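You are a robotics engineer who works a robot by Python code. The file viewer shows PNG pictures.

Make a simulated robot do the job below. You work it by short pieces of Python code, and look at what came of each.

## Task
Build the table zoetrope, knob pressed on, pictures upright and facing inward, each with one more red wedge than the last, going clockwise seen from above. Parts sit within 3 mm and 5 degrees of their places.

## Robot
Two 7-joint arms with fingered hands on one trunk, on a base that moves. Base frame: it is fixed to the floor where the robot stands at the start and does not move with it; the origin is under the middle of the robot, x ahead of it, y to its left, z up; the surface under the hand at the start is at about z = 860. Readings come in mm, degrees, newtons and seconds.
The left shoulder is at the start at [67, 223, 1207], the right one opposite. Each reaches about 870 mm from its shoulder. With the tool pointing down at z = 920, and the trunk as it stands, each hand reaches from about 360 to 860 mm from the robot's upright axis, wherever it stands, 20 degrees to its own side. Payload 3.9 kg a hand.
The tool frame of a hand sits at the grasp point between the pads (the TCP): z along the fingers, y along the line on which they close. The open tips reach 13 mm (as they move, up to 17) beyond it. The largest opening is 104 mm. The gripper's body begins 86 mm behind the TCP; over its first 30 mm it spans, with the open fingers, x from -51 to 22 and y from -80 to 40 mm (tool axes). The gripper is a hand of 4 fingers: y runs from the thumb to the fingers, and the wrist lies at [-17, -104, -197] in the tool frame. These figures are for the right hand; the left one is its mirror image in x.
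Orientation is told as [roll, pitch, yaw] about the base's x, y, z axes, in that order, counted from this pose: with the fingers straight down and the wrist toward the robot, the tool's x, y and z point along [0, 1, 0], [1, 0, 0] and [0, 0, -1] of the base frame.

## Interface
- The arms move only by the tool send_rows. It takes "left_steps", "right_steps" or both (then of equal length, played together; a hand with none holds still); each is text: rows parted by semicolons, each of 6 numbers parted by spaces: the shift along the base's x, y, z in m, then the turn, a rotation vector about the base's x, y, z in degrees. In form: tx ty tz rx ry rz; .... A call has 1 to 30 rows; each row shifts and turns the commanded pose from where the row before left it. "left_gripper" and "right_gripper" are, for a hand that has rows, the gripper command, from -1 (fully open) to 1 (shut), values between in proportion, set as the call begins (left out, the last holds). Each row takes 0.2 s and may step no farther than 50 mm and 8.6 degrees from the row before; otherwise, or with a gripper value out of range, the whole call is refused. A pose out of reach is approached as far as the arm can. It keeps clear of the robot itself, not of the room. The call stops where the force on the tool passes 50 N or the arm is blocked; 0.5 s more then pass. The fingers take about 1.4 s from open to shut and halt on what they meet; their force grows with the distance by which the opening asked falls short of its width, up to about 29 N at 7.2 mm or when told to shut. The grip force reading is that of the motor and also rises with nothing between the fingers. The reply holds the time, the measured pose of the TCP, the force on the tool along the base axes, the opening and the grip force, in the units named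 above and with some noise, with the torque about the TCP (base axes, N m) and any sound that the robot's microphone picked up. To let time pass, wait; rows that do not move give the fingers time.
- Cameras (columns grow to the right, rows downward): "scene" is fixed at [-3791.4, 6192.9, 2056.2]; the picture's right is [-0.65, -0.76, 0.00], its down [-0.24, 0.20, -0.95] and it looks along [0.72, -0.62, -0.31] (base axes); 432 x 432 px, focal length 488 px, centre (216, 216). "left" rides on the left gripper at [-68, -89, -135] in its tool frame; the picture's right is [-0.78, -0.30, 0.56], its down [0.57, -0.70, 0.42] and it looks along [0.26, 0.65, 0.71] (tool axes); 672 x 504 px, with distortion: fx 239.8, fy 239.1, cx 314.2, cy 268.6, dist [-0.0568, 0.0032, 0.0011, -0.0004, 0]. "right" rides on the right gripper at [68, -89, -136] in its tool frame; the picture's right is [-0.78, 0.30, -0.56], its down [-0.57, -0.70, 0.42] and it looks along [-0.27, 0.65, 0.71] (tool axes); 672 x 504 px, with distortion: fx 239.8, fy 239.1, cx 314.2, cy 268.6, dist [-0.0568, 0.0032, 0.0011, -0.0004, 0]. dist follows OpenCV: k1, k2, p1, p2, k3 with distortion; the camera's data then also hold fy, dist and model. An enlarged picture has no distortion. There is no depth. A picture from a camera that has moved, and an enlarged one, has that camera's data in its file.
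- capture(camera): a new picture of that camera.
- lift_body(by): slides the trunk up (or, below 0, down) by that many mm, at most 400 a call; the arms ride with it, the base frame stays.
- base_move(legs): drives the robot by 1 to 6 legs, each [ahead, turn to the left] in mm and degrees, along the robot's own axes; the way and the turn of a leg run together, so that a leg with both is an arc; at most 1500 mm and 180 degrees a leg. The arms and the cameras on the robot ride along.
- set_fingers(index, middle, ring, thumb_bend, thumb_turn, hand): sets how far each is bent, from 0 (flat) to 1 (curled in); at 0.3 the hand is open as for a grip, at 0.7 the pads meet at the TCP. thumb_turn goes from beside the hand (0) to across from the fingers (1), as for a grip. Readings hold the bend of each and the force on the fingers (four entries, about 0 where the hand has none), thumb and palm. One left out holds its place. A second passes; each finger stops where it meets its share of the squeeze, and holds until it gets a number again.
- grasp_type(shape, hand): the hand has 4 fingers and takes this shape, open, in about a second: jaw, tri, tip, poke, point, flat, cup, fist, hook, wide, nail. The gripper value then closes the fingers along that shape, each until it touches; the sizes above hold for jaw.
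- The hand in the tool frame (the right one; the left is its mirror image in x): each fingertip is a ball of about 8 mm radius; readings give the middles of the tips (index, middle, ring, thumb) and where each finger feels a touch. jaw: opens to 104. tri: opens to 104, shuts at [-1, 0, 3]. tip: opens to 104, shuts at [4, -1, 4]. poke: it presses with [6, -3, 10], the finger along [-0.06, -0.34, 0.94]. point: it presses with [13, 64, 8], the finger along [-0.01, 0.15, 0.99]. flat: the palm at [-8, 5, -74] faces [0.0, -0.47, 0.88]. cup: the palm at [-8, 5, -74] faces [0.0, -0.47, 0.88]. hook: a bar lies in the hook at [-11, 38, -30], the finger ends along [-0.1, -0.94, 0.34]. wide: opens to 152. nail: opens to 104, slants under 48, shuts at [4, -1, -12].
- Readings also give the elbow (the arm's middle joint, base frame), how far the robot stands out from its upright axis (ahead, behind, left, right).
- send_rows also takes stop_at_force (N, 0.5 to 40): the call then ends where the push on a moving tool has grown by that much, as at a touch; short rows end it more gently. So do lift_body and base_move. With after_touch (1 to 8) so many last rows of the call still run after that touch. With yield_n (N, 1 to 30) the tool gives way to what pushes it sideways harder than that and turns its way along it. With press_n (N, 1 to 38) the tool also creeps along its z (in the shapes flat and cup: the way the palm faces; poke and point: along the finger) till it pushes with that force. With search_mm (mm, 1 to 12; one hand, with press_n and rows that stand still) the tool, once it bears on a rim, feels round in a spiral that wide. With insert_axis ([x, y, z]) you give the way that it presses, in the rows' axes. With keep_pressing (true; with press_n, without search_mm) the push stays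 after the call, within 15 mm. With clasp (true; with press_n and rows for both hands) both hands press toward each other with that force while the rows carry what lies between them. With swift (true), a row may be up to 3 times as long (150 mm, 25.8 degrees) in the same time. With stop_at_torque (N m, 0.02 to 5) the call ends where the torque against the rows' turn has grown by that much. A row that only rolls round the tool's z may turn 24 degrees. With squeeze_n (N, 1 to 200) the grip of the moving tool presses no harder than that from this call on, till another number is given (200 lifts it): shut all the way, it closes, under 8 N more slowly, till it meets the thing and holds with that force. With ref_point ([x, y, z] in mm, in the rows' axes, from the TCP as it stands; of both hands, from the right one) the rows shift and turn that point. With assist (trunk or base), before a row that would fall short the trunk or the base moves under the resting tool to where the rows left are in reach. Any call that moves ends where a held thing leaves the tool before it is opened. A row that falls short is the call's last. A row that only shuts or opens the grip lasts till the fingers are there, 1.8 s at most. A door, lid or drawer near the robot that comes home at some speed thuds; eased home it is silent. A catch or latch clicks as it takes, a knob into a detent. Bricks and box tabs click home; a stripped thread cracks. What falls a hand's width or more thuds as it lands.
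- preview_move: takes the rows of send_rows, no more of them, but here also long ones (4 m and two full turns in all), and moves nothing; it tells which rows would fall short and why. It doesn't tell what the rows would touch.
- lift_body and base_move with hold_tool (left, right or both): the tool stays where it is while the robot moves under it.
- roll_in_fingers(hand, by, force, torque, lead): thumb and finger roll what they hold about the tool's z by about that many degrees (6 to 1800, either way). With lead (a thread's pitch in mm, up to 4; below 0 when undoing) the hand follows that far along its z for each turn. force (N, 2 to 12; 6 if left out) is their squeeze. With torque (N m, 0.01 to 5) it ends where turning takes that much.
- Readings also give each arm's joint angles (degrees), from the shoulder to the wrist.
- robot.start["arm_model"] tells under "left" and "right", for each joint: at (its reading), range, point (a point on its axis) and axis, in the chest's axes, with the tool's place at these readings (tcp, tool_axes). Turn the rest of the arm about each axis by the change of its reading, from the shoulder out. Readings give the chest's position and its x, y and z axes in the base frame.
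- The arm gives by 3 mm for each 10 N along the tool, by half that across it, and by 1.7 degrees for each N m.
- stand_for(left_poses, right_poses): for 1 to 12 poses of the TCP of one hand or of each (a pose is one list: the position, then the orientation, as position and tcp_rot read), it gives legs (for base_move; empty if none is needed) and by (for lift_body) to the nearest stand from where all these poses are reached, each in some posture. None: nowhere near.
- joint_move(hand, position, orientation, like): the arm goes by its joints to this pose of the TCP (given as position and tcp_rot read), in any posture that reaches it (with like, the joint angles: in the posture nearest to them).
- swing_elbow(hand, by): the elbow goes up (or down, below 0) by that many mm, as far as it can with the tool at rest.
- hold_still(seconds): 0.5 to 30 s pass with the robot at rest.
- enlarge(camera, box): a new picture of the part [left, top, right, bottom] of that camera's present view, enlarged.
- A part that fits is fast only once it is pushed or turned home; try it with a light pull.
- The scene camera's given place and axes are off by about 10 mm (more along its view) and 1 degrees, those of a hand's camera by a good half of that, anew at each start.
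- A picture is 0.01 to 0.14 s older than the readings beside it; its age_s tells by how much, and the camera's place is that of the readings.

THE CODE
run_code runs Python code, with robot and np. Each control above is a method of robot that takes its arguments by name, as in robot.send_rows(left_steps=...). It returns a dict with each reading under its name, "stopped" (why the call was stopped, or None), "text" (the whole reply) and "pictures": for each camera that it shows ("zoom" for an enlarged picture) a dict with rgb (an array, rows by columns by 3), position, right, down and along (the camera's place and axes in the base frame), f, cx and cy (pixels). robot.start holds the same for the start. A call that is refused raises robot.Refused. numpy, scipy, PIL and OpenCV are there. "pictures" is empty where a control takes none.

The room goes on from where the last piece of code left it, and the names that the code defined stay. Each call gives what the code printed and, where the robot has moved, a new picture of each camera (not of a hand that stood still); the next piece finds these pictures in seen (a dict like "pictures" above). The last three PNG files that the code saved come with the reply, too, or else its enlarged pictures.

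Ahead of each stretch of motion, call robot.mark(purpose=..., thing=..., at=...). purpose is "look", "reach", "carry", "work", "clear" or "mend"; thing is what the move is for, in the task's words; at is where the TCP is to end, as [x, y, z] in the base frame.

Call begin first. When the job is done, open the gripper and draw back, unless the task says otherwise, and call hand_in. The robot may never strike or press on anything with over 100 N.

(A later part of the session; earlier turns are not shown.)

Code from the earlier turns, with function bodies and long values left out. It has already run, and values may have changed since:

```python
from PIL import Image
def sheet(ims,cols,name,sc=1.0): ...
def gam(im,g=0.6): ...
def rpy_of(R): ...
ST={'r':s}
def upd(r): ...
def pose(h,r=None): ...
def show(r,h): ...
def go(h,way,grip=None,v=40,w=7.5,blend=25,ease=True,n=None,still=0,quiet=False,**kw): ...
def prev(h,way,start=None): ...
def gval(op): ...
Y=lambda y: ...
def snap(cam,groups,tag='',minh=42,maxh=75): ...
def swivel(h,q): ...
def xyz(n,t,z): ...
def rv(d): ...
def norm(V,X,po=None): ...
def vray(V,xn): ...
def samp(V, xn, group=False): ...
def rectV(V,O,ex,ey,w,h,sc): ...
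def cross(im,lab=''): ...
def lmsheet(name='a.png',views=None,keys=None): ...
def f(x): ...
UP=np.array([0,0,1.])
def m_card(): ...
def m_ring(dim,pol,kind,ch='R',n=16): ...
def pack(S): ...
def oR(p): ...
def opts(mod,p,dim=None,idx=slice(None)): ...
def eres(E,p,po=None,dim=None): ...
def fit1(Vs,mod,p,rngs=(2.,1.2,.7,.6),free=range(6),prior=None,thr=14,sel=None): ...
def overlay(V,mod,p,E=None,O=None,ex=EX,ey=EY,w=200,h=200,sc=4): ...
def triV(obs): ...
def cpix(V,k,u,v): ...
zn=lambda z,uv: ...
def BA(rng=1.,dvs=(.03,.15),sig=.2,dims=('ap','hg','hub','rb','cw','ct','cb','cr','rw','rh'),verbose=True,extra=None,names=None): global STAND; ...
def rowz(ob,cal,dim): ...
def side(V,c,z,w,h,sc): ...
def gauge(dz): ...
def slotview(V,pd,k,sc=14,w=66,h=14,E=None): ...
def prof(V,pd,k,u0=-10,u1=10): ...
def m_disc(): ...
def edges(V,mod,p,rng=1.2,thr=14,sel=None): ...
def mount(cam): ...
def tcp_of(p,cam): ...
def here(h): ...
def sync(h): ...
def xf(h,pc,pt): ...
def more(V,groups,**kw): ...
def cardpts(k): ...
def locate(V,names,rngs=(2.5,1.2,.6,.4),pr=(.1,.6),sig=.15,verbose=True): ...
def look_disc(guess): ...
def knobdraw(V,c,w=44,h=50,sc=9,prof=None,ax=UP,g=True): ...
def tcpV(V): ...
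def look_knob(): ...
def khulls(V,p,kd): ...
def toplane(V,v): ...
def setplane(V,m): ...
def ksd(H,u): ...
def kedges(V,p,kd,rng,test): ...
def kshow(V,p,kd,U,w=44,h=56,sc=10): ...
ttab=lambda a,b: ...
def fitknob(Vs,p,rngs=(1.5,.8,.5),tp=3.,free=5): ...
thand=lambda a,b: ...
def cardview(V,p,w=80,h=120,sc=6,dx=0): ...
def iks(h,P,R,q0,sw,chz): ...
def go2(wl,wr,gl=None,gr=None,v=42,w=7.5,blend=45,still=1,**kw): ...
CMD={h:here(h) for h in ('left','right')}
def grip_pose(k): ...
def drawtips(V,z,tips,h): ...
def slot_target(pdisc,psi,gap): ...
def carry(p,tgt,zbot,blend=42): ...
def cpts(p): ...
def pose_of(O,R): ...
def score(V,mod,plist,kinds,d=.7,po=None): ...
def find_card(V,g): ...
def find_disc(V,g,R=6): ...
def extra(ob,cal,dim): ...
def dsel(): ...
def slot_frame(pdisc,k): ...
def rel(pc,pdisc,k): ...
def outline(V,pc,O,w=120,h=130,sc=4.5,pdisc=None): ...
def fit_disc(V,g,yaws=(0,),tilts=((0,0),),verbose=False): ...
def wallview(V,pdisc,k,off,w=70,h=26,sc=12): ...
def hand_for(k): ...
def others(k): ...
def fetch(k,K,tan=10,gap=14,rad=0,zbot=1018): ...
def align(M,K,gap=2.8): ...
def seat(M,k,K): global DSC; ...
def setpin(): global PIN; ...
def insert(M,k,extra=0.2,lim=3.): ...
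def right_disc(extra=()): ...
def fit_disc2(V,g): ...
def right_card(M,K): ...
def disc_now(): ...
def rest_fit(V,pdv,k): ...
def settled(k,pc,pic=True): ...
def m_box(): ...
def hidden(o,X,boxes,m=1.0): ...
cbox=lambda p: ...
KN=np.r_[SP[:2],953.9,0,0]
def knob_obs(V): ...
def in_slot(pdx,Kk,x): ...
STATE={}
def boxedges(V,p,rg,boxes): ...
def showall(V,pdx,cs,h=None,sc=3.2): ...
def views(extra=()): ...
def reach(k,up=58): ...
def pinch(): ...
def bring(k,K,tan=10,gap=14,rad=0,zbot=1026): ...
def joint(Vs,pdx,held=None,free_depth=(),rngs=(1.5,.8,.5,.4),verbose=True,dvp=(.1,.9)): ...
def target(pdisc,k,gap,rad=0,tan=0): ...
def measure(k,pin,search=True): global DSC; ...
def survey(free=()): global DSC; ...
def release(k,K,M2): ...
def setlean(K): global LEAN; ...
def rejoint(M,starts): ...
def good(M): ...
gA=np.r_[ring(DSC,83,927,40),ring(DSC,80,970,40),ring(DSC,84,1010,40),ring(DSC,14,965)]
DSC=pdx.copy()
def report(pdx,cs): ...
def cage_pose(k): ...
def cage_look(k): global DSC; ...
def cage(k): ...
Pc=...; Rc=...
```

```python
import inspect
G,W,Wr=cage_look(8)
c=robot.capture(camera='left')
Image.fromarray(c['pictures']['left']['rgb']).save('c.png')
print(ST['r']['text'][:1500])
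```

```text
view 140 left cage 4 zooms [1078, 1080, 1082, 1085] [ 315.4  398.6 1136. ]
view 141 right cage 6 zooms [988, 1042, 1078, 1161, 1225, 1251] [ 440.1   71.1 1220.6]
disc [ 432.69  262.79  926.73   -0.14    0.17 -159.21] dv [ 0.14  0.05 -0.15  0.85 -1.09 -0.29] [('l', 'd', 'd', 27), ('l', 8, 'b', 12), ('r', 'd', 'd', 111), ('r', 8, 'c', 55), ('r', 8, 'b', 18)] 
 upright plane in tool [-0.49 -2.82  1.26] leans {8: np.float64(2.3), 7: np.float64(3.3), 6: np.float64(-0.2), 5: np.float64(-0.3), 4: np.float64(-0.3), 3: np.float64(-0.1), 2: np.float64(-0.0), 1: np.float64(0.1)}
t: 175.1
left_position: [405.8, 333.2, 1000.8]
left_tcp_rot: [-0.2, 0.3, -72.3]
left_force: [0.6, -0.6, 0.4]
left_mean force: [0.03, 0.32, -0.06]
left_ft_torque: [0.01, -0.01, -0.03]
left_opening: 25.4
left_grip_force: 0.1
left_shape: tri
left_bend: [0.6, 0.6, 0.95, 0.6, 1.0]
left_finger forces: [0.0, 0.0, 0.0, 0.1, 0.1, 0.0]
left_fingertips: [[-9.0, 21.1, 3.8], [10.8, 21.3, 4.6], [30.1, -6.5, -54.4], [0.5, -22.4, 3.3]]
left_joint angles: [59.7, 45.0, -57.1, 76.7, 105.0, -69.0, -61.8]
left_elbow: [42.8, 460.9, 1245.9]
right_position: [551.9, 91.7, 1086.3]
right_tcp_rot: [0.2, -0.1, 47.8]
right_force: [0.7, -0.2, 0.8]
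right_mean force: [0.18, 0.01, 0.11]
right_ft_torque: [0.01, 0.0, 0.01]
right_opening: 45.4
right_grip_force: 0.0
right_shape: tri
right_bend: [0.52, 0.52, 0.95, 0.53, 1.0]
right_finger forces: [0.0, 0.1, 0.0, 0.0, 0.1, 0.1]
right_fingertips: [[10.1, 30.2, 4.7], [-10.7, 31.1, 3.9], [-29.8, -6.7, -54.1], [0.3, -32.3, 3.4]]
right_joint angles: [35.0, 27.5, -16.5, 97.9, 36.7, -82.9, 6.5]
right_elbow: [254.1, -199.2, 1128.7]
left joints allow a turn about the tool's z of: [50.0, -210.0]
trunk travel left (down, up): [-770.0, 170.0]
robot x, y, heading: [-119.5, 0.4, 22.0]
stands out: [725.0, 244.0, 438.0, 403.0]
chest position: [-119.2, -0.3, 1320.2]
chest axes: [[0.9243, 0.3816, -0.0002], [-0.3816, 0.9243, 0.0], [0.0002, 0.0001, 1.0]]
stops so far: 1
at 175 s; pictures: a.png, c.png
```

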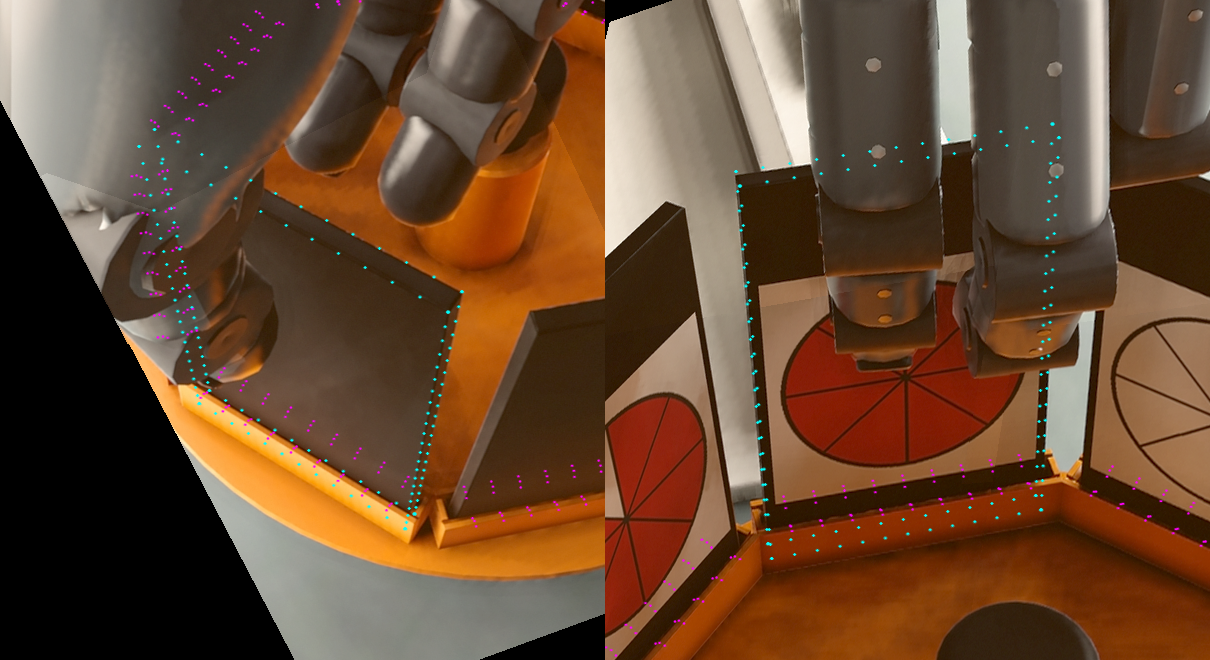

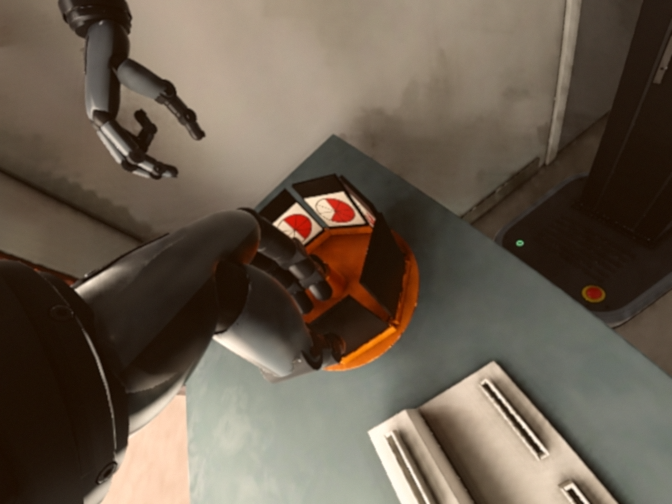

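```python
r=upd(robot.hold_still(seconds=1.0))
G,W,Wr=cage_look(8)
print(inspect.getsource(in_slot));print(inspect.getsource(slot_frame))
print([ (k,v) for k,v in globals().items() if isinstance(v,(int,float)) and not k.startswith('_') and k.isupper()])
```

```text
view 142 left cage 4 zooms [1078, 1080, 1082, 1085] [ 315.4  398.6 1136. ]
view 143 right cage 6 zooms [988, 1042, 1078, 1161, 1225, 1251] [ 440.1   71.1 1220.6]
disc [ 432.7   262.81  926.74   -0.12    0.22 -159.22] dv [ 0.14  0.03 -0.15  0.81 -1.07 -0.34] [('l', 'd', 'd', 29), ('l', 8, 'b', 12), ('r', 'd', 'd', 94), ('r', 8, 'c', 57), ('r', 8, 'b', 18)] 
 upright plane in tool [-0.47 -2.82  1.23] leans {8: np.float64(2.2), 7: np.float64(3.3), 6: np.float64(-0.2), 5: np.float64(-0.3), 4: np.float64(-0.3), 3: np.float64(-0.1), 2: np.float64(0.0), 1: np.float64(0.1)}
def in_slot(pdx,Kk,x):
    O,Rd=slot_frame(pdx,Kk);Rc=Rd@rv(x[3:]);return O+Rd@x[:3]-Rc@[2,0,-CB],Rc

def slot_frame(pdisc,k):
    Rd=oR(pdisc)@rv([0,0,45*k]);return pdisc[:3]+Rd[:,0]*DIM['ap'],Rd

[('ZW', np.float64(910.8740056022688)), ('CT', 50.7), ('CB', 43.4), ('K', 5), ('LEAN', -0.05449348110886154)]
at 176 s; pictures: scene, a.png
```

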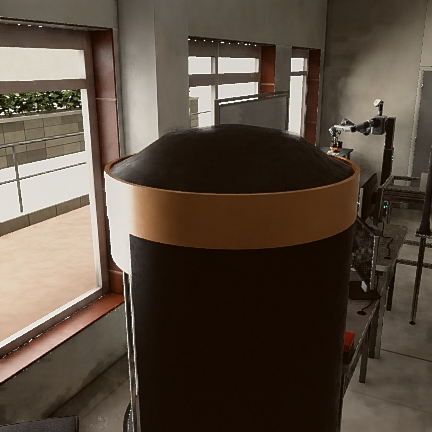

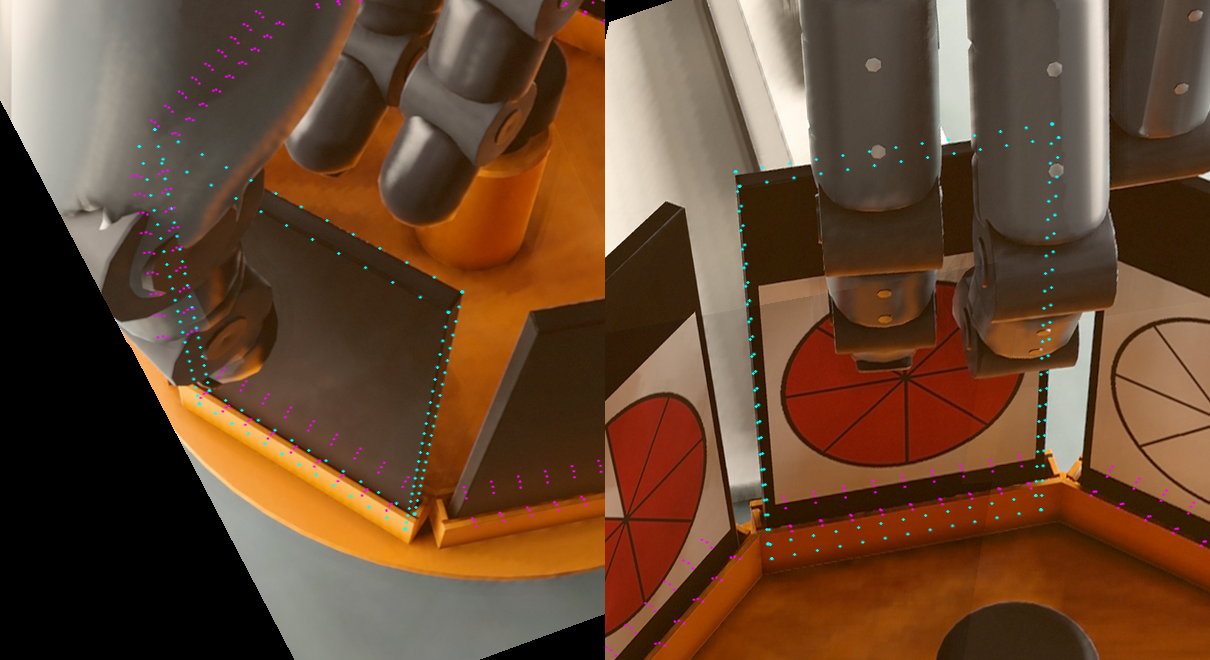

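```python
P,R=CMD['left'];ty=R[:,1].copy();ty[2]=0
robot.mark(purpose='mend',thing='picture card 8',at=[float(x) for x in pose('left')[0]+ty*7.6])
def slide(ds,still=0):
    P,R=CMD['left'];ty=R[:,1]
    rows=[np.r_[ty*d/1000,0,0,0] for d in ds]+[np.zeros(6)]*still
    s='; '.join(' '.join('%.6f'%x for x in r_) for r_ in rows)
    r=upd(robot.send_rows(left_steps=s));CMD['left']=(P+ty*sum(ds),R);show(r,'left');return r
p0=pose('left')[0]
r=slide([2,2.2,1.4,1,.6,.4],still=4)
print('moved',(pose('left')[0]-p0)@R, r['left_fingertips'],r['left_finger forces'])
STATE[8]=(STATE[8][0],np.array([-.1,0.4,-10.4,0,0.7,0]))
G,W,Wr=cage_look(8)
```

```text
t 178.1 stopped None | left [408.5, 326.9, 999.9] [-0.2, 0.3, -72.4] F [-0.9, -0.1, 0.0] T [0.0, 0.01, 0.04] open 25.6 grip 0.0 ff [0.0, 0.1, 0.1, 0.0, 0.1, 0.0]
   tips [[-9.0, 21.1, 3.8], [10.8, 21.3, 4.6], [30.1, -6.5, -54.4], [0.5, -22.4, 3.3]] q [59.9, 44.4, -57.3, 76.9, 104.6, -68.6, -61.0] chest [-119.2, -0.3, 1320.2]
    ["left joints allow a turn about the tool's z of: [50.0, -210.0]", 'stops so far: 1', 'left_mean force: [0.1, 0.04, -0.01]', "left joints allow a turn about the tool's z of: [50.0, -210.0]"]
moved [0.65 6.82 0.9 ] [[-9.0, 21.1, 3.8], [10.8, 21.3, 4.6], [30.1, -6.5, -54.4], [0.5, -22.4, 3.3]] [0.0, 0.1, 0.1, 0.0, 0.1, 0.0]
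view 144 left cage 4 zooms [1064, 1067, 1068, 1070] [ 316.9  392.1 1136.6]
view 145 right cage 6 zooms [988, 1042, 1078, 1161, 1225, 1251] [ 440.2   71.1 1220.6]
disc [ 432.61  262.81  926.74   -0.05    0.2  -159.21] dv [ 0.14  0.02 -0.12  1.3  -0.91 -0.8 ] [('l', 'd', 'd', 32), ('l', 8, 'b', 10), ('r', 'd', 'd', 97), ('r', 8, 'c', 44), ('r', 8, 'b', 16)] 
 upright plane in tool [-0.49 -9.72  1.54] leans {8: np.float64(0.7), 7: np.float64(3.2), 6: np.float64(-0.2), 5: np.float64(-0.3), 4: np.float64(-0.1), 3: np.float64(-0.1), 2: np.float64(0.0), 1: np.float64(0.1)}
at 178 s; pictures: scene, left, a.png
```

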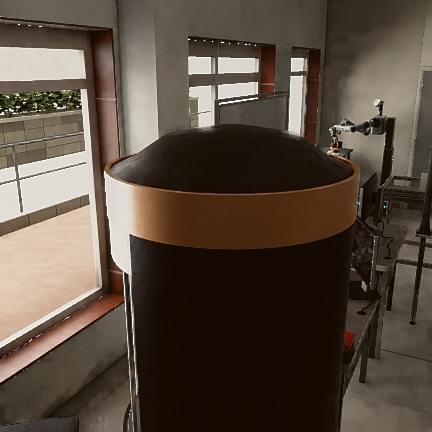

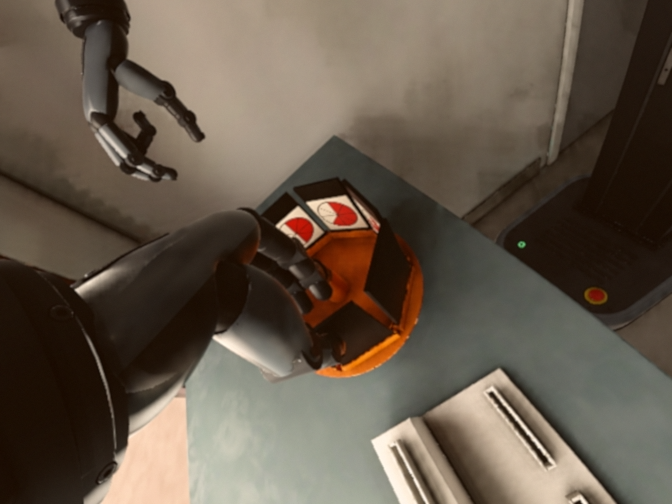

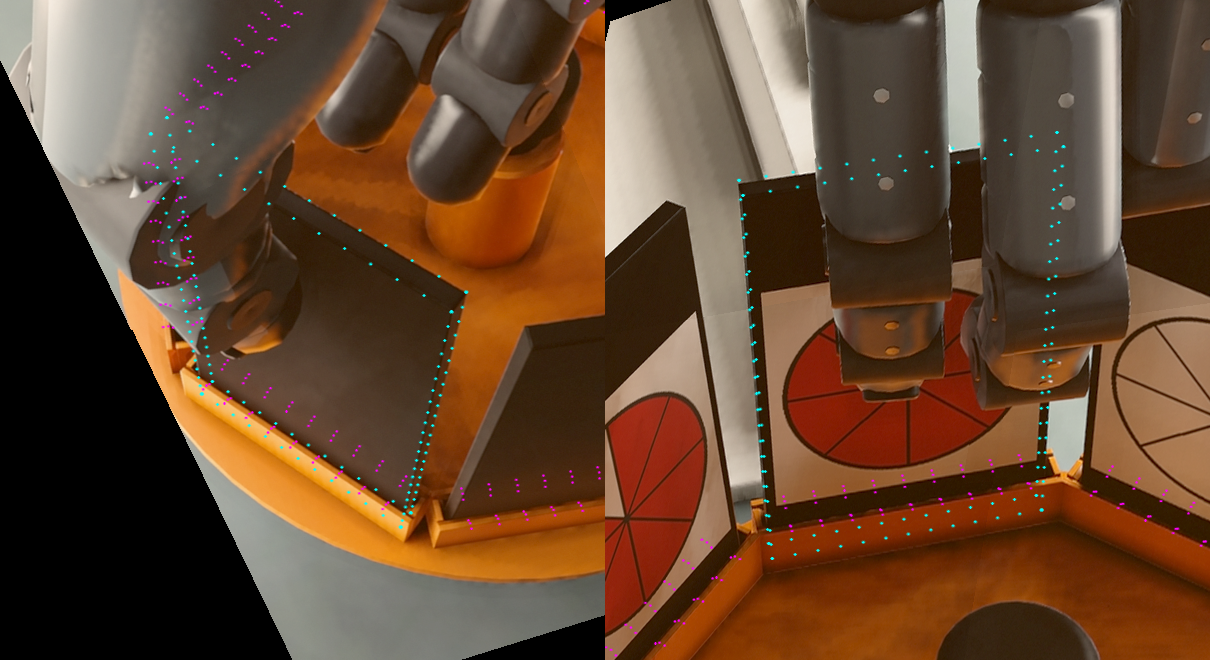

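```python
for l0 in (-0.3,0.2,1.4):
    STATE[8]=(STATE[8][0],np.array([-.1,0.4,-10.4,0,l0,0]))
    pdx,_,cs,st=joint([W,Wr],DSC,rngs=(2,1.2,.6,.4),verbose=False)
    print(l0,np.round(cs[8],2),np.round(pdx,2),{j:round(float(cs[j][4]),2) for j in cs})
STATE[8]=(STATE[8][0],cs[8])
```

```text
-0.3 [  0.03   0.34 -10.42  -0.03   0.65  -0.02] [ 432.6   262.82  926.74   -0.04    0.16 -159.25] {8: 0.65, 7: 3.26, 6: -0.17, 5: -0.2, 4: -0.07, 3: -0.17, 2: -0.01, 1: 0.04}
0.2 [  0.03   0.38 -10.44   0.     0.64   0.  ] [ 432.62  262.81  926.75   -0.05    0.2  -159.26] {8: 0.64, 7: 3.23, 6: -0.22, 5: -0.24, 4: -0.1, 3: -0.2, 2: 0.01, 1: 0.04}
1.4 [  0.03   0.29 -10.42  -0.01   0.66  -0.04] [ 432.6   262.81  926.74   -0.05    0.19 -159.21] {8: 0.66, 7: 3.25, 6: -0.19, 5: -0.24, 4: -0.09, 3: -0.38, 2: 0.01, 1: 0.05}
at 178 s; pictures: none, as the robot has not moved
```

```python
p0=pose('left')[0]
r=slide([.5,.4,.3],still=3)
print('moved',(pose('left')[0]-p0)@R)
G,W,Wr=cage_look(8);print(np.round(STATE[8][1],2))
```

```text
t 179.5 stopped None | left [408.8, 327.5, 1000.5] [-0.2, 0.3, -72.4] F [1.1, 0.5, 0.5] T [0.0, 0.02, 0.0] open 25.6 grip 0.0 ff [0.1, 0.0, 0.1, 0.0, 0.0, 0.1]
   tips [[-9.0, 21.1, 3.8], [10.8, 21.3, 4.6], [30.1, -6.5, -54.4], [0.5, -22.4, 3.3]] q [59.9, 44.3, -57.3, 77.0, 104.5, -68.6, -60.9] chest [-119.2, -0.3, 1320.2]
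    ["left joints allow a turn about the tool's z of: [50.0, -210.0]", 'stops so far: 1', 'left_mean force: [-0.3, 0.11, -0.02]', "left joints allow a turn about the tool's z of: [50.0, -210.0]"]
moved [ 0.47 -0.48 -0.6 ]
view 146 left cage 4 zooms [1065, 1068, 1068, 1070] [ 317.4  390.8 1137.3]
view 147 right cage 6 zooms [988, 1042, 1078, 1161, 1225, 1251] [ 440.2   71.1 1220.6]
disc [ 432.61  262.82  926.76    0.02    0.18 -159.22] dv [ 0.14  0.09 -0.16  0.72 -0.88 -1.45] [('l', 'd', 'd', 31), ('l', 8, 'b', 10), ('r', 'd', 'd', 94), ('r', 8, 'c', 42), ('r', 8, 'b', 17)] 
 upright plane in tool [ -0.22 -10.9    1.68] leans {8: np.float64(-0.1), 7: np.float64(3.2), 6: np.float64(-0.2), 5: np.float64(-0.1), 4: np.float64(0.0), 3: np.float64(-0.1), 2: np.float64(-0.0), 1: np.float64(-0.0)}
[  0.06   0.32 -10.41  -0.05  -0.09  -0.02]
at 180 s; pictures: scene, a.png
```

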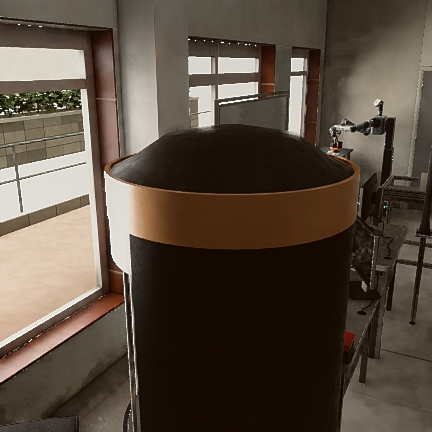

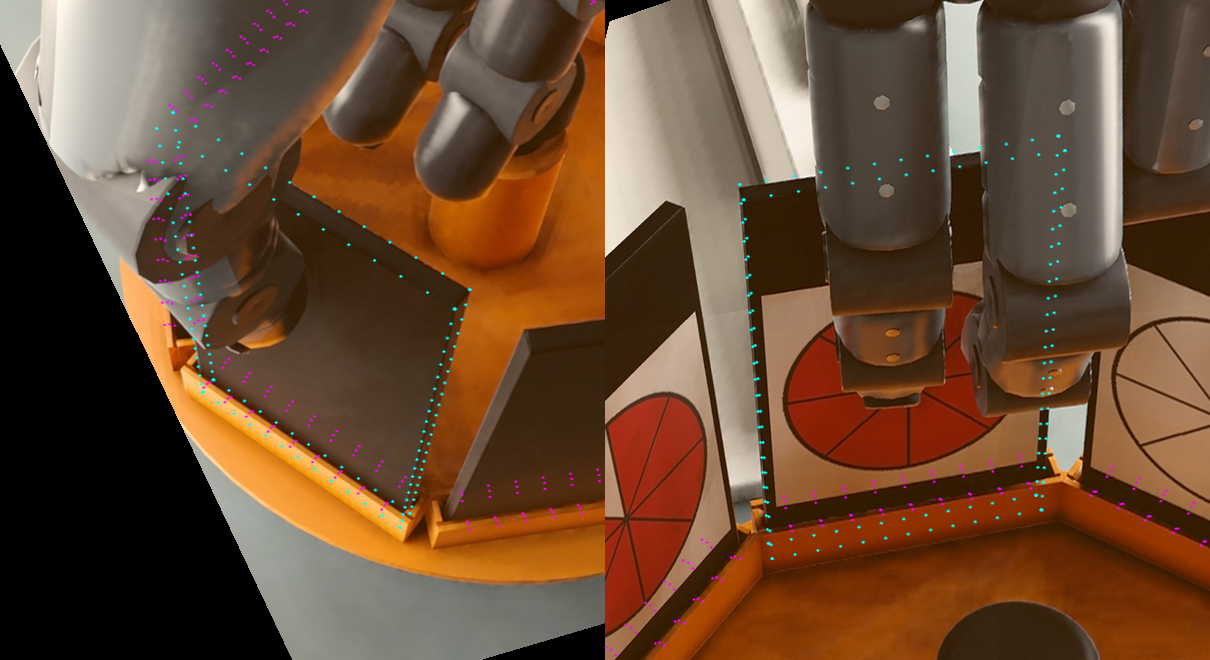

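```python
r=slide([.3,.2,0,0,-.3,-.3,-.4,-.6,-1,-1.6,-2.2,-2],still=2)
G,W,Wr=cage_look(8);print(np.round(STATE[8][1],2))
```

```text
t 182.4 stopped None | left [406.3, 334.6, 999.9] [-0.2, 0.3, -72.3] F [0.0, -0.2, -0.5] T [-0.03, -0.01, 0.0] open 25.6 grip 0.1 ff [0.0, 0.1, 0.0, 0.1, 0.0, 0.0]
   tips [[-9.0, 21.1, 3.8], [10.8, 21.3, 4.6], [30.1, -6.5, -54.4], [0.5, -22.4, 3.3]] q [59.5, 45.1, -56.8, 77.0, 104.8, -69.0, -61.6] chest [-119.3, -0.3, 1320.2]
    ["left joints allow a turn about the tool's z of: [60.0, -210.0]", 'stops so far: 1', 'left_mean force: [0.01, 0.1, -0.04]', "left joints allow a turn about the tool's z of: [60.0, -210.0]"]
view 148 left cage 4 zooms [1072, 1090, 1076, 1095] [ 314.3  398.3 1137.4]
view 149 right cage 6 zooms [988, 1042, 1078, 1161, 1225, 1251] [ 440.1   71.1 1220.6]
disc [ 432.62  262.84  926.77   -0.04    0.22 -159.27] dv [ 0.1   0.07 -0.12  0.85 -0.69 -1.31] [('l', 'd', 'd', 29), ('l', 8, 'b', 11), ('r', 'd', 'd', 91), ('r', 8, 'c', 49), ('r', 8, 'b', 17)] 
 upright plane in tool [ 0.5  -2.58  1.74] leans {8: np.float64(-0.1), 7: np.float64(3.2), 6: np.float64(-0.2), 5: np.float64(-0.2), 4: np.float64(0.0), 3: np.float64(-0.1), 2: np.float64(0.0), 1: np.float64(-0.0)}
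[  0.05   0.38 -10.43  -0.02  -0.05   0.  ]
at 182 s; pictures: scene, left, a.png
```

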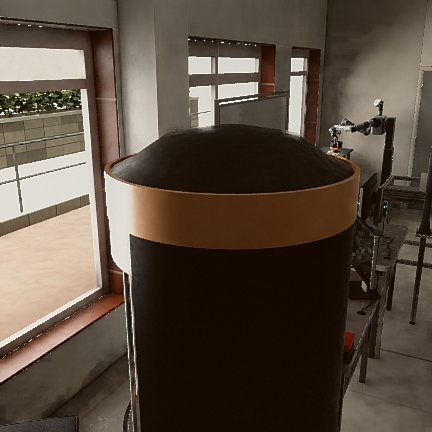

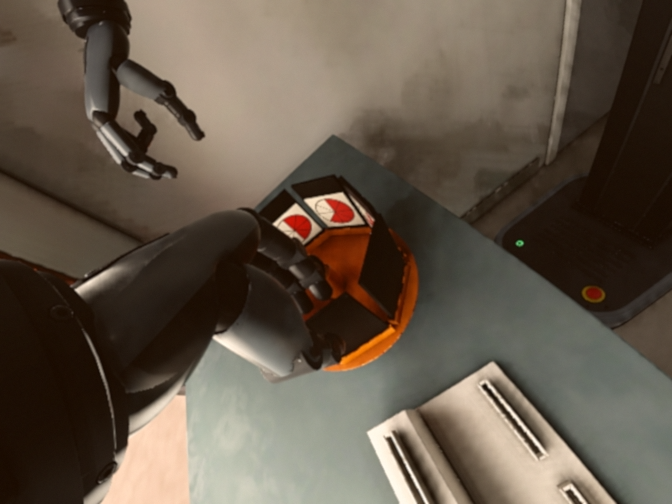

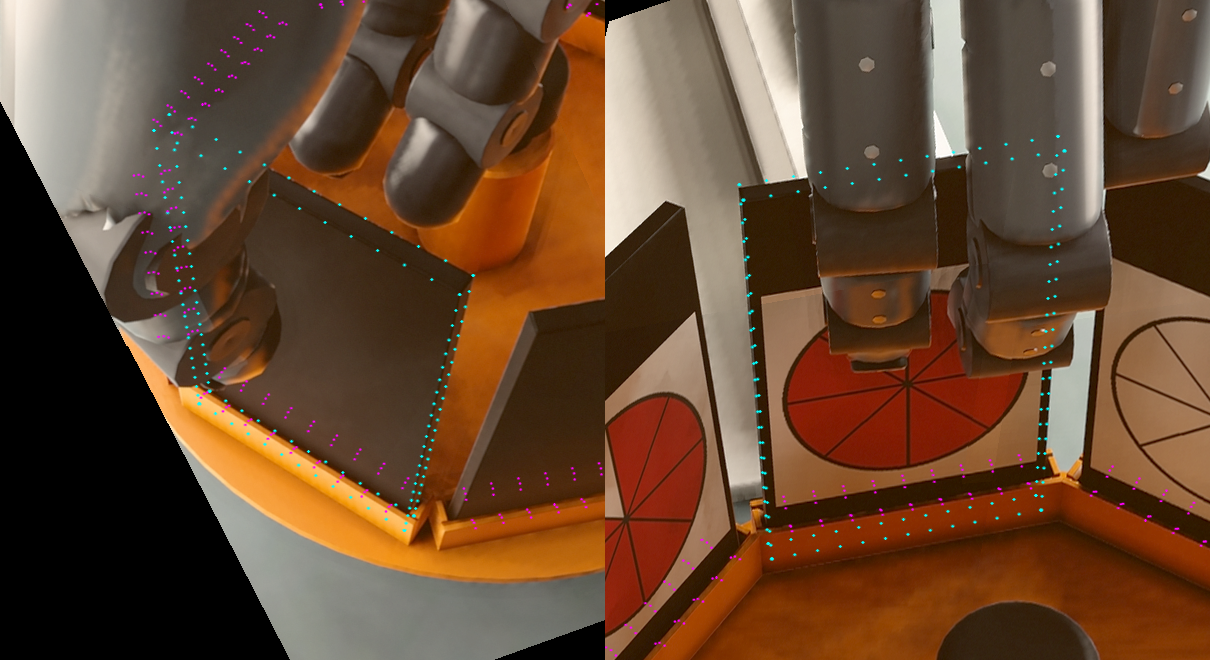

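```python
P,R=CMD['left'];Pc,Rc=cage_pose(7);Pc=Pc-Rc[:,1]*0.8
off=P-pose('left')[0];print('cmd-read',off,'target',Pc,rpy_of(Rc))
robot.mark(purpose='mend',thing='picture card 7',at=[float(x) for x in Pc])
r=go('left',[(P+UP*26,R),(P+UP*46,R),(Pc+UP*46,Rc),(Pc+UP*26,Rc),(Pc,Rc)],v=30,w=8,blend=20,still=1)
G,W,Wr=cage_look(7);print(np.round(STATE[7][1],2))
```

```text
cmd-read [-0.85  0.59  1.6 ] target [ 361.67  295.72 1001.5 ] [  0.     0.   -27.27]
t 184.8 stopped None | left [362.8, 295.0, 1000.0] [0.1, 0.3, -27.2] F [0.3, 0.6, -0.7] T [0.0, -0.01, 0.01] open 25.6 grip 0.2 ff [0.0, 0.1, 0.1, 0.0, 0.0, 0.0]
   tips [[-9.0, 21.1, 3.8], [10.8, 21.3, 4.6], [30.1, -6.5, -54.4], [0.5, -22.4, 3.3]] q [51.1, 61.6, -66.7, 114.0, 60.3, -44.6, 17.9] chest [-119.9, 1.4, 1317.6]
    ["left joints allow a turn about the tool's z of: [180.0, -150.0]", 'stops so far: 1', "left joints allow a turn about the tool's z of: [180.0, -150.0]"]
   rows 11 cmd [ 361.67  295.72 1001.5 ] [  0.     0.   -27.27]
view 150 left cage 4 zooms [1071, 1091, 1075, 1096] [ 251.9  275.8 1135.4]
view 151 right cage 6 zooms [986, 1042, 1078, 1148, 1225, 1251] [ 440.3   71.4 1220.4]
disc [ 432.66  262.82  926.77   -0.19    0.32 -159.26] dv [ 0.05  0.02 -0.22  0.89 -0.44 -0.2 ] [('l', 'd', 'd', 26), ('l', 7, 'b', 16), ('r', 'd', 'd', 84), ('r', 7, 'c', 58), ('r', 7, 'b', 4)] 
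 upright plane in tool [-0.13 -1.26  1.46] leans {8: np.float64(-0.6), 7: np.float64(3.3), 6: np.float64(-0.2), 5: np.float64(-0.4), 4: np.float64(-0.2), 3: np.float64(-0.1), 2: np.float64(0.1), 1: np.float64(0.1)}
[ -0.19   0.16 -10.29   0.09   3.3    0.13]
at 185 s; pictures: scene, left, a.png
```

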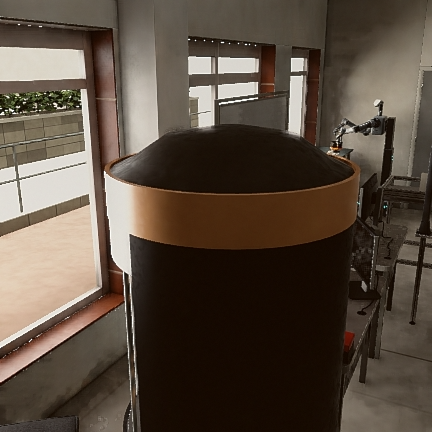

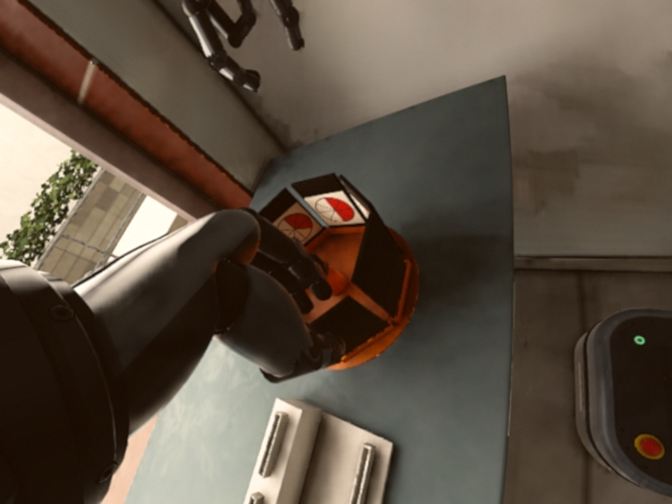

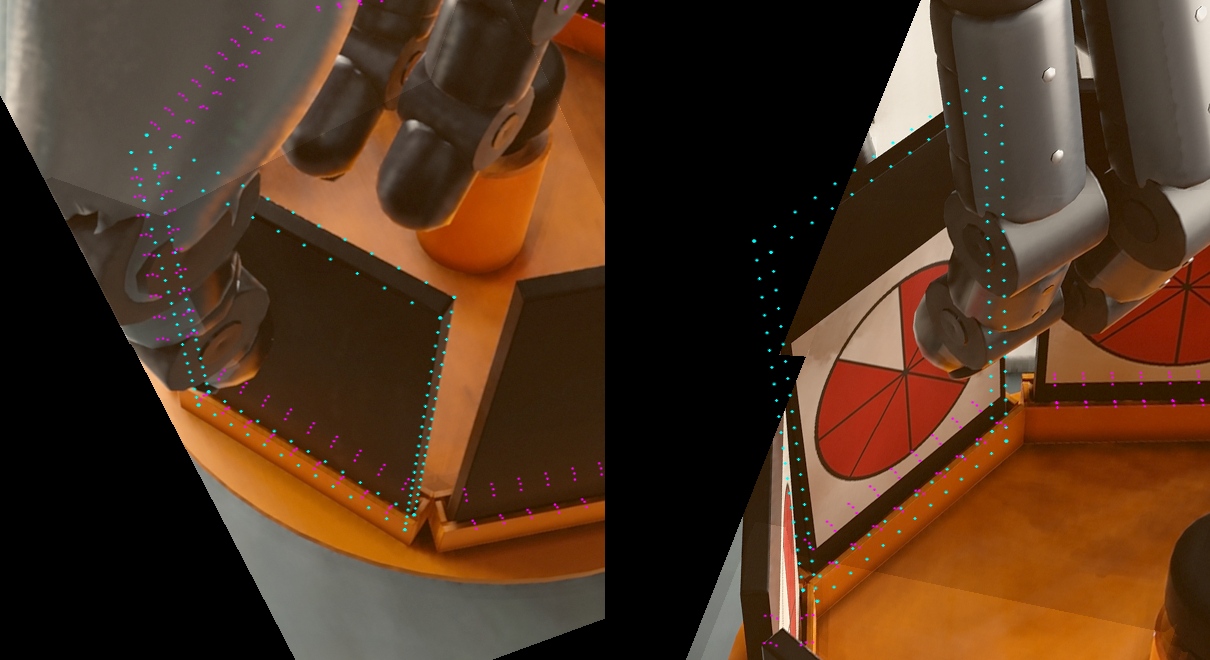

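```python
robot.mark(purpose='mend',thing='picture card 7',at=[float(x) for x in pose('left')[0]+CMD['left'][1][:,1]*9.6])
r=slide([2,2.2,1.8,1.4,1.1,.8,.5,.3],still=2)
STATE[7]=(STATE[7][0],np.array([-.1,0.1,-10.4,0,0.2,0]))
G,W,Wr=cage_look(7);print(np.round(STATE[7][1],2))
```

```text
t 186.8 stopped None | left [370.9, 289.2, 1000.3] [0.2, 0.3, -27.2] F [-0.1, 0.5, 0.0] T [-0.01, -0.02, 0.0] open 25.6 grip 0.1 ff [0.1, 0.0, 0.0, 0.0, 0.1, 0.0]
   tips [[-9.0, 21.1, 3.8], [10.8, 21.3, 4.6], [30.1, -6.5, -54.4], [0.5, -22.4, 3.3]] q [52.1, 59.7, -66.8, 112.2, 60.5, -45.2, 17.7] chest [-120.0, 1.1, 1317.6]
    ["left joints allow a turn about the tool's z of: [180.0, -150.0]", 'stops so far: 1', 'left_mean force: [-0.16, -0.29, 0.36]', "left joints allow a turn about the tool's z of: [180.0, -150.0]"]
view 152 left cage 4 zooms [1065, 1059, 1068, 1061] [ 260.5  270.4 1136.5]
view 153 right cage 6 zooms [988, 1042, 1078, 1161, 1225, 1251] [ 440.2   71.1 1220.6]
disc [ 432.65  262.66  926.73   -0.18    0.36 -159.23] dv [ 0.14  0.08 -0.2   1.02  0.59 -0.18] [('l', 'd', 'd', 32), ('l', 7, 'b', 16), ('r', 'd', 'd', 111), ('r', 7, 'c', 68), ('r', 7, 'b', 4)] 
 upright plane in tool [ -0.64 -11.11   2.8 ] leans {8: np.float64(0.1), 7: np.float64(-0.2), 6: np.float64(-0.2), 5: np.float64(-0.5), 4: np.float64(-0.3), 3: np.float64(0.2), 2: np.float64(0.1), 1: np.float64(0.2)}
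[  0.05  -0.13 -10.46   0.13  -0.23   0.04]
at 187 s; pictures: scene, left, a.png
```

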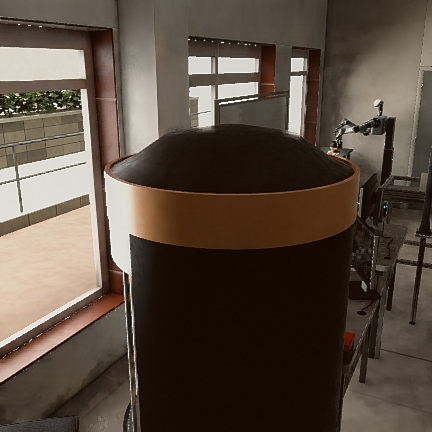

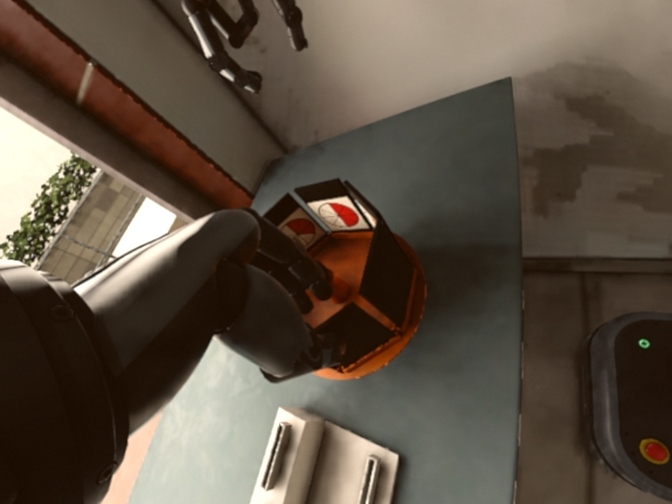

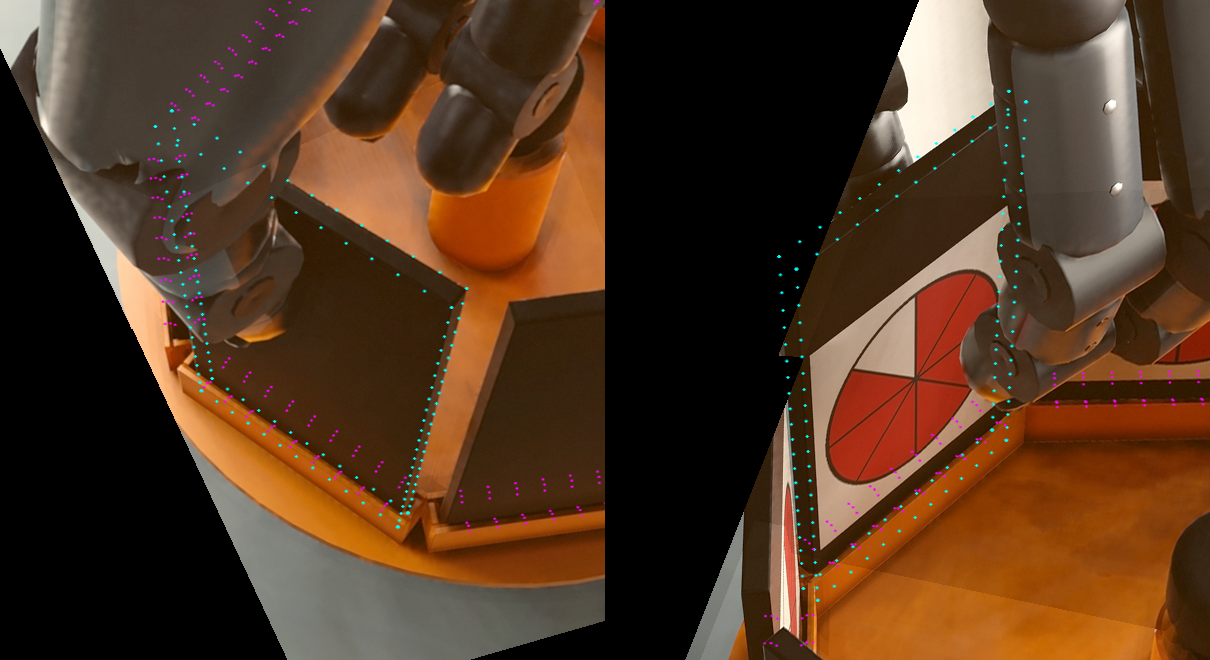

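```python
robot.mark(purpose='clear',thing='picture card 7',at=[float(x) for x in pose('left')[0]-CMD['left'][1][:,1]*8])
r=slide([.2,0,0,-.3,-.3,-.4,-.6,-1,-1.6,-2.2,-2],still=1)
G,W,Wr=cage_look(7);print(np.round(STATE[7][1],2))
```

```text
t 189.3 stopped None | left [363.5, 294.3, 1001.5] [0.2, 0.2, -27.2] F [0.1, -0.1, 0.3] T [-0.03, -0.01, -0.03] open 25.6 grip 0.0 ff [0.0, 0.1, 0.0, 0.0, 0.1, 0.0]
   tips [[-9.0, 21.1, 3.8], [10.8, 21.3, 4.6], [30.1, -6.5, -54.4], [0.5, -22.4, 3.3]] q [51.2, 61.3, -66.5, 113.8, 60.4, -44.8, 17.7] chest [-120.1, 1.2, 1317.6]
    ["left joints allow a turn about the tool's z of: [180.0, -150.0]", 'stops so far: 1', "left joints allow a turn about the tool's z of: [180.0, -150.0]"]
view 154 left cage 4 zooms [1071, 1076, 1083, 1085] [ 254.1  274.3 1135.9]
view 155 right cage 6 zooms [988, 1042, 1078, 1161, 1225, 1251] [ 440.1   71.2 1220.6]
disc [ 432.64  262.68  926.73   -0.25    0.38 -159.2 ] dv [ 0.15  0.07 -0.24 -0.56  0.68  0.49] [('l', 'd', 'd', 35), ('l', 7, 'b', 17), ('r', 'd', 'd', 105), ('r', 7, 'c', 60), ('r', 7, 'b', 8)] 
 upright plane in tool [-0.56 -2.18  2.84] leans {8: np.float64(-0.3), 7: np.float64(-1.9), 6: np.float64(-0.3), 5: np.float64(-0.6), 4: np.float64(-0.3), 3: np.float64(0.3), 2: np.float64(0.2), 1: np.float64(0.2)}
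[  0.21  -0.13 -10.49   0.14  -1.91   0.05]
at 189 s; pictures: scene, left, a.png
```

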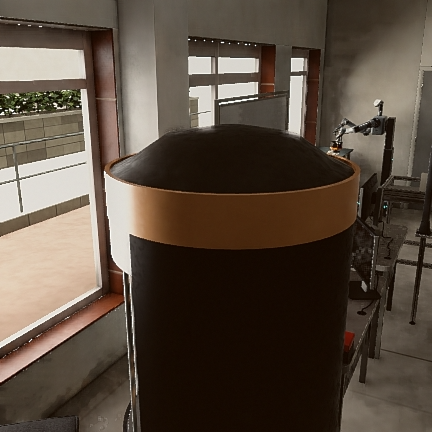

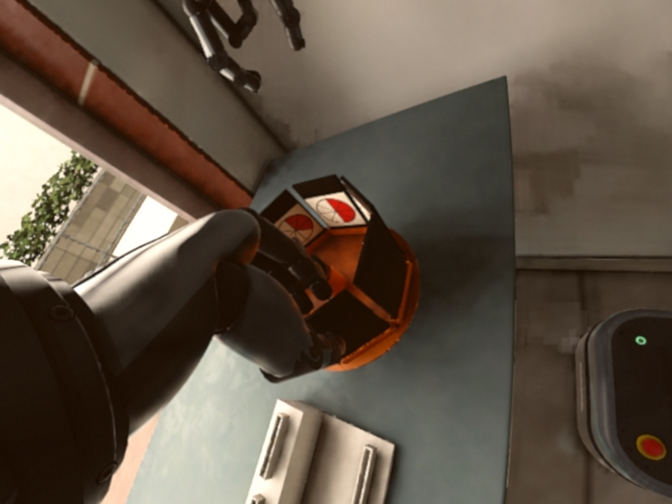

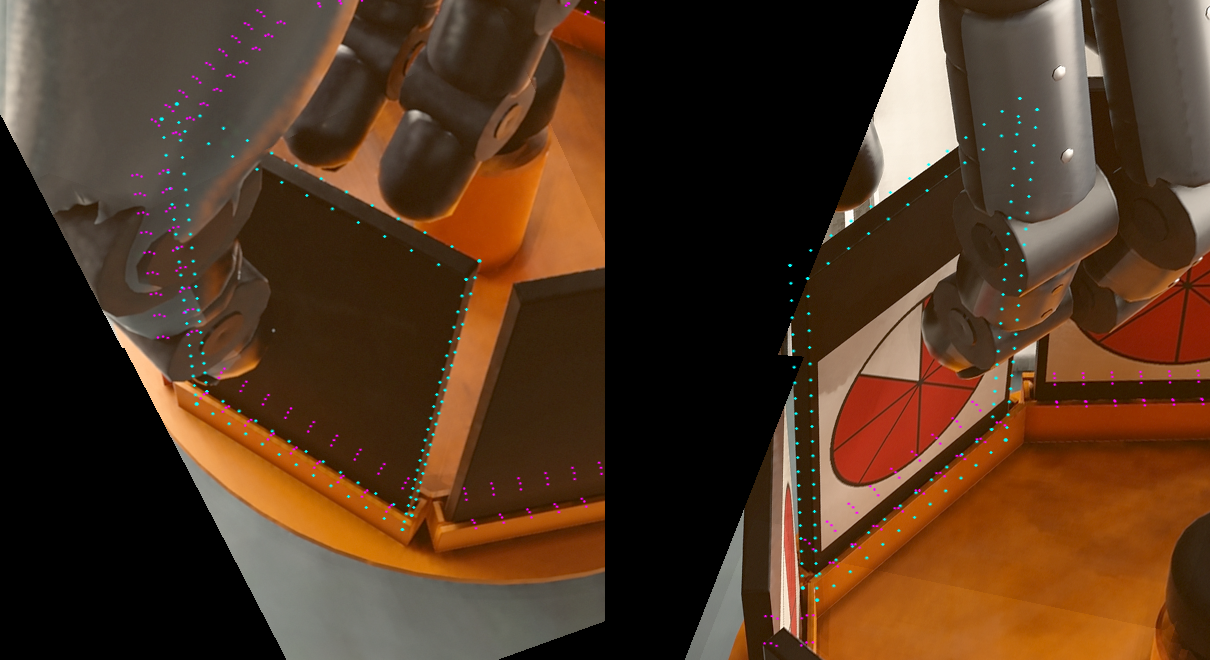

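```python
P,R=CMD['left']
Pe=xyz(470,235,1150);Re=Y(-15)
print('end',Pe)
way=[(P+UP*30,R),(P+UP*80,R),(Pe,Re)]
print(prev('left',way))
```

```text
end [ 344.29  396.97 1150.  ]
every row is in reach
left fingertips at the last pose, as now bent (base frame): [[362.0, 382.0, 1145.0], [368.0, 401.0, 1145.0], [346.0, 427.0, 1203.0], [323.0, 402.0, 1146.0]]
None
at 189 s; pictures: scene
```

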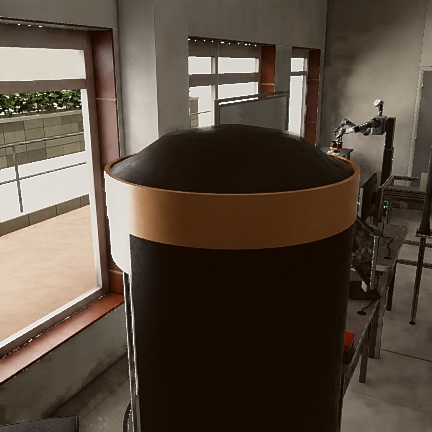

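```python
P,R=CMD['left'];Pe=np.array([330.,385.,1150.]);Re=R
robot.mark(purpose='clear',thing='table zoetrope',at=[float(x) for x in Pe])
r=go('left',[(P+UP*30,R),(P+UP*80,R),(Pe,Re)],grip=gval(50),v=35,w=8,blend=25,still=3)
```

```text
t 191.4 stopped None | left [331.5, 385.2, 1150.4] [0.1, 0.3, -27.3] F [0.1, -0.7, -0.4] T [-0.02, -0.01, -0.04] open 48.5 grip 0.1 ff [0.1, 0.0, 0.0, 0.1, 0.1, 0.0]
   tips [[-9.8, 32.7, 5.0], [11.3, 32.9, 4.0], [30.1, -6.5, -54.4], [-0.3, -33.2, 3.5]] q [58.3, 81.7, -52.3, 118.7, 93.0, -53.7, 0.7] chest [-119.4, 0.5, 1316.4]
    ["left joints allow a turn about the tool's z of: [170.0, -160.0]", 'stops so far: 1', 'left_mean force: [0.29, 0.2, 0.45]', "left joints allow a turn about the tool's z of: [170.0, -160.0]"]
   rows 10 cmd [ 330.  385. 1150.] [  0.     0.   -27.27]
at 191 s; pictures: scene, left
```

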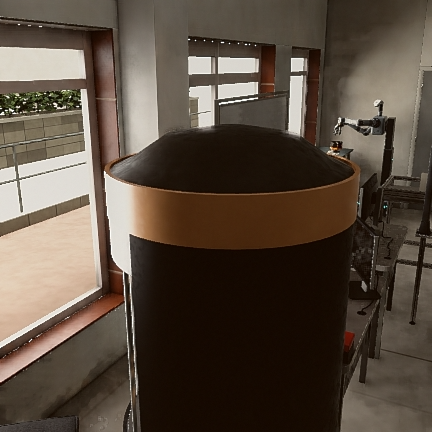

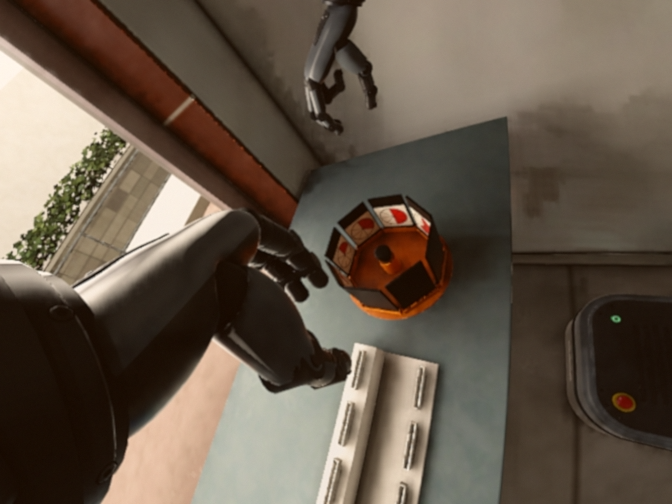

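```python
r=upd(robot.hold_still(seconds=2));print(r['text'][-300:])
W=snap('left',[gA],'fin',maxh=56);Wr=snap('right',[gA],'fin',maxh=50)
for X,d0 in ((W,np.zeros(3)),(Wr,np.array([.8,1.1,.8]))):
    X['dv']=np.r_[0,0,0,d0];ko=knob_obs(X)
    if ko is not None:
        o,v=vray(X,ko);c=KN[:3]+UP*14;X['dv'][3:]+=(c-o)-v*((c-o)@v)
pdx,_,cs,st=joint([W,Wr],DSC,rngs=(2,1.2,.6,.4),verbose=True)
report(pdx,cs)
a=robot.enlarge(camera='left',box=[310,180,470,330])['pictures']['zoom']['rgb']
Image.fromarray(gam(a,.7)).save('b.png')
sheet([showall(X,pdx,cs) for X in (W,Wr)],2,'a.png')
Image.fromarray(robot.capture(camera='right')['pictures']['right']['rgb']).save('c.png')
```

```text
ow: [259.1, -199.6, 1125.3]
trunk travel left (down, up): [-770.0, 170.0]
robot x, y, heading: [-119.5, 0.4, 22.0]
stands out: [725.0, 244.0, 546.0, 403.0]
chest position: [-119.5, 0.7, 1316.4]
chest axes: [[0.9243, 0.3816, -0.0002], [-0.3816, 0.9243, -0.0001], [0.0001, 0.0001, 1.0]]
stops so far: 1
view 156 left fin 2 zooms [1062, 1078] [ 219.7  364.9 1285.3]
view 157 right fin 6 zooms [988, 1042, 1078, 1161, 1225, 1251] [ 440.1   71.2 1220.6]
joint disc [ 432.58  262.7   926.78   -0.11    0.4  -159.26] knob [True, True] dv [array([ 0.21,  0.04, -0.13,  1.05,  0.39, -1.09]), array([-0.02, -0.07,  0.13,  0.78,  1.23,  1.08])]
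    l:dd:28/0.23(0.02) l:8b:11/0.03(0.02) l:7b:28/0.04(-0.03) l:6b:18/0.05(-0.02) l:5c:46/0.12(0.02) l:5b:9/0.14(0.01) l:4c:84/0.12(0.05) l:4b:32/0.21(0.03) l:3c:71/0.05(0.02) l:3b:30/0.08(0.02) l:2c:77/0.13(0.03) l:2b:30/0.10(0.00) l:1b:13/0.04(0.02) r:dd:105/0.23(-0.08) r:8c:72/0.03(-0.06) r:8b:31/0.16(-0.09) r:7c:84/0.03(-0.03) r:7b:19/0.10(0.02) r:6b:6/0.02(-0.00) r:5b:17/0.04(0.01) r:4b:16/0.04(-0.02) r:3b:4/0.19(-0.01) r:2c:75/0.03(-0.03) r:2b:21/0.14(0.03) r:1c:84/0.03(-0.06) r:1b:24/0.23(-0.03)
    card 8 [  0.07   0.4  -10.44   0.19   0.04  -0.04]
    card 7 [  0.17  -0.07 -10.4    0.15  -2.09   0.  ]
    card 6 [ -0.01  -0.49 -10.5    0.02  -0.33   0.06]
    card 5 [ -0.13  -0.02 -10.49   0.05  -0.42   0.27]
    card 4 [ -0.01   0.35 -10.47  -0.07  -0.15   0.13]
    card 3 [ -0.04  -0.24 -10.49  -0.15   0.03  -0.34]
    card 2 [ -0.03  -0.16 -10.28  -0.04   0.14  -0.18]
    card 1 [  0.03  -0.14 -10.41   0.1    0.1    0.06]
card 1 heading 66 centre off 0.8 mm top edge off 0.8 mm angle 0.3
card 2 heading 21 centre off 1.0 mm top edge off 1.0 mm angle 0.3
card 3 heading 336 centre off 0.5 mm top edge off 0.6 mm angle 0.4
card 4 heading 291 centre off 0.4 mm top edge off 0.2 mm angle 0.4
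card 5 heading 246 centre off 0.5 mm top edge off 0.5 mm angle 0.4
card 6 heading 201 centre off 0.6 mm top edge off 0.5 mm angle 0.1
card 7 heading 156 centre off 1.7 mm top edge off 3.3 mm angle 1.9
card 8 heading 111 centre off 0.4 mm top edge off 0.6 mm angle 0.2
at 193 s; pictures: scene, b.png, a.png, c.png
```

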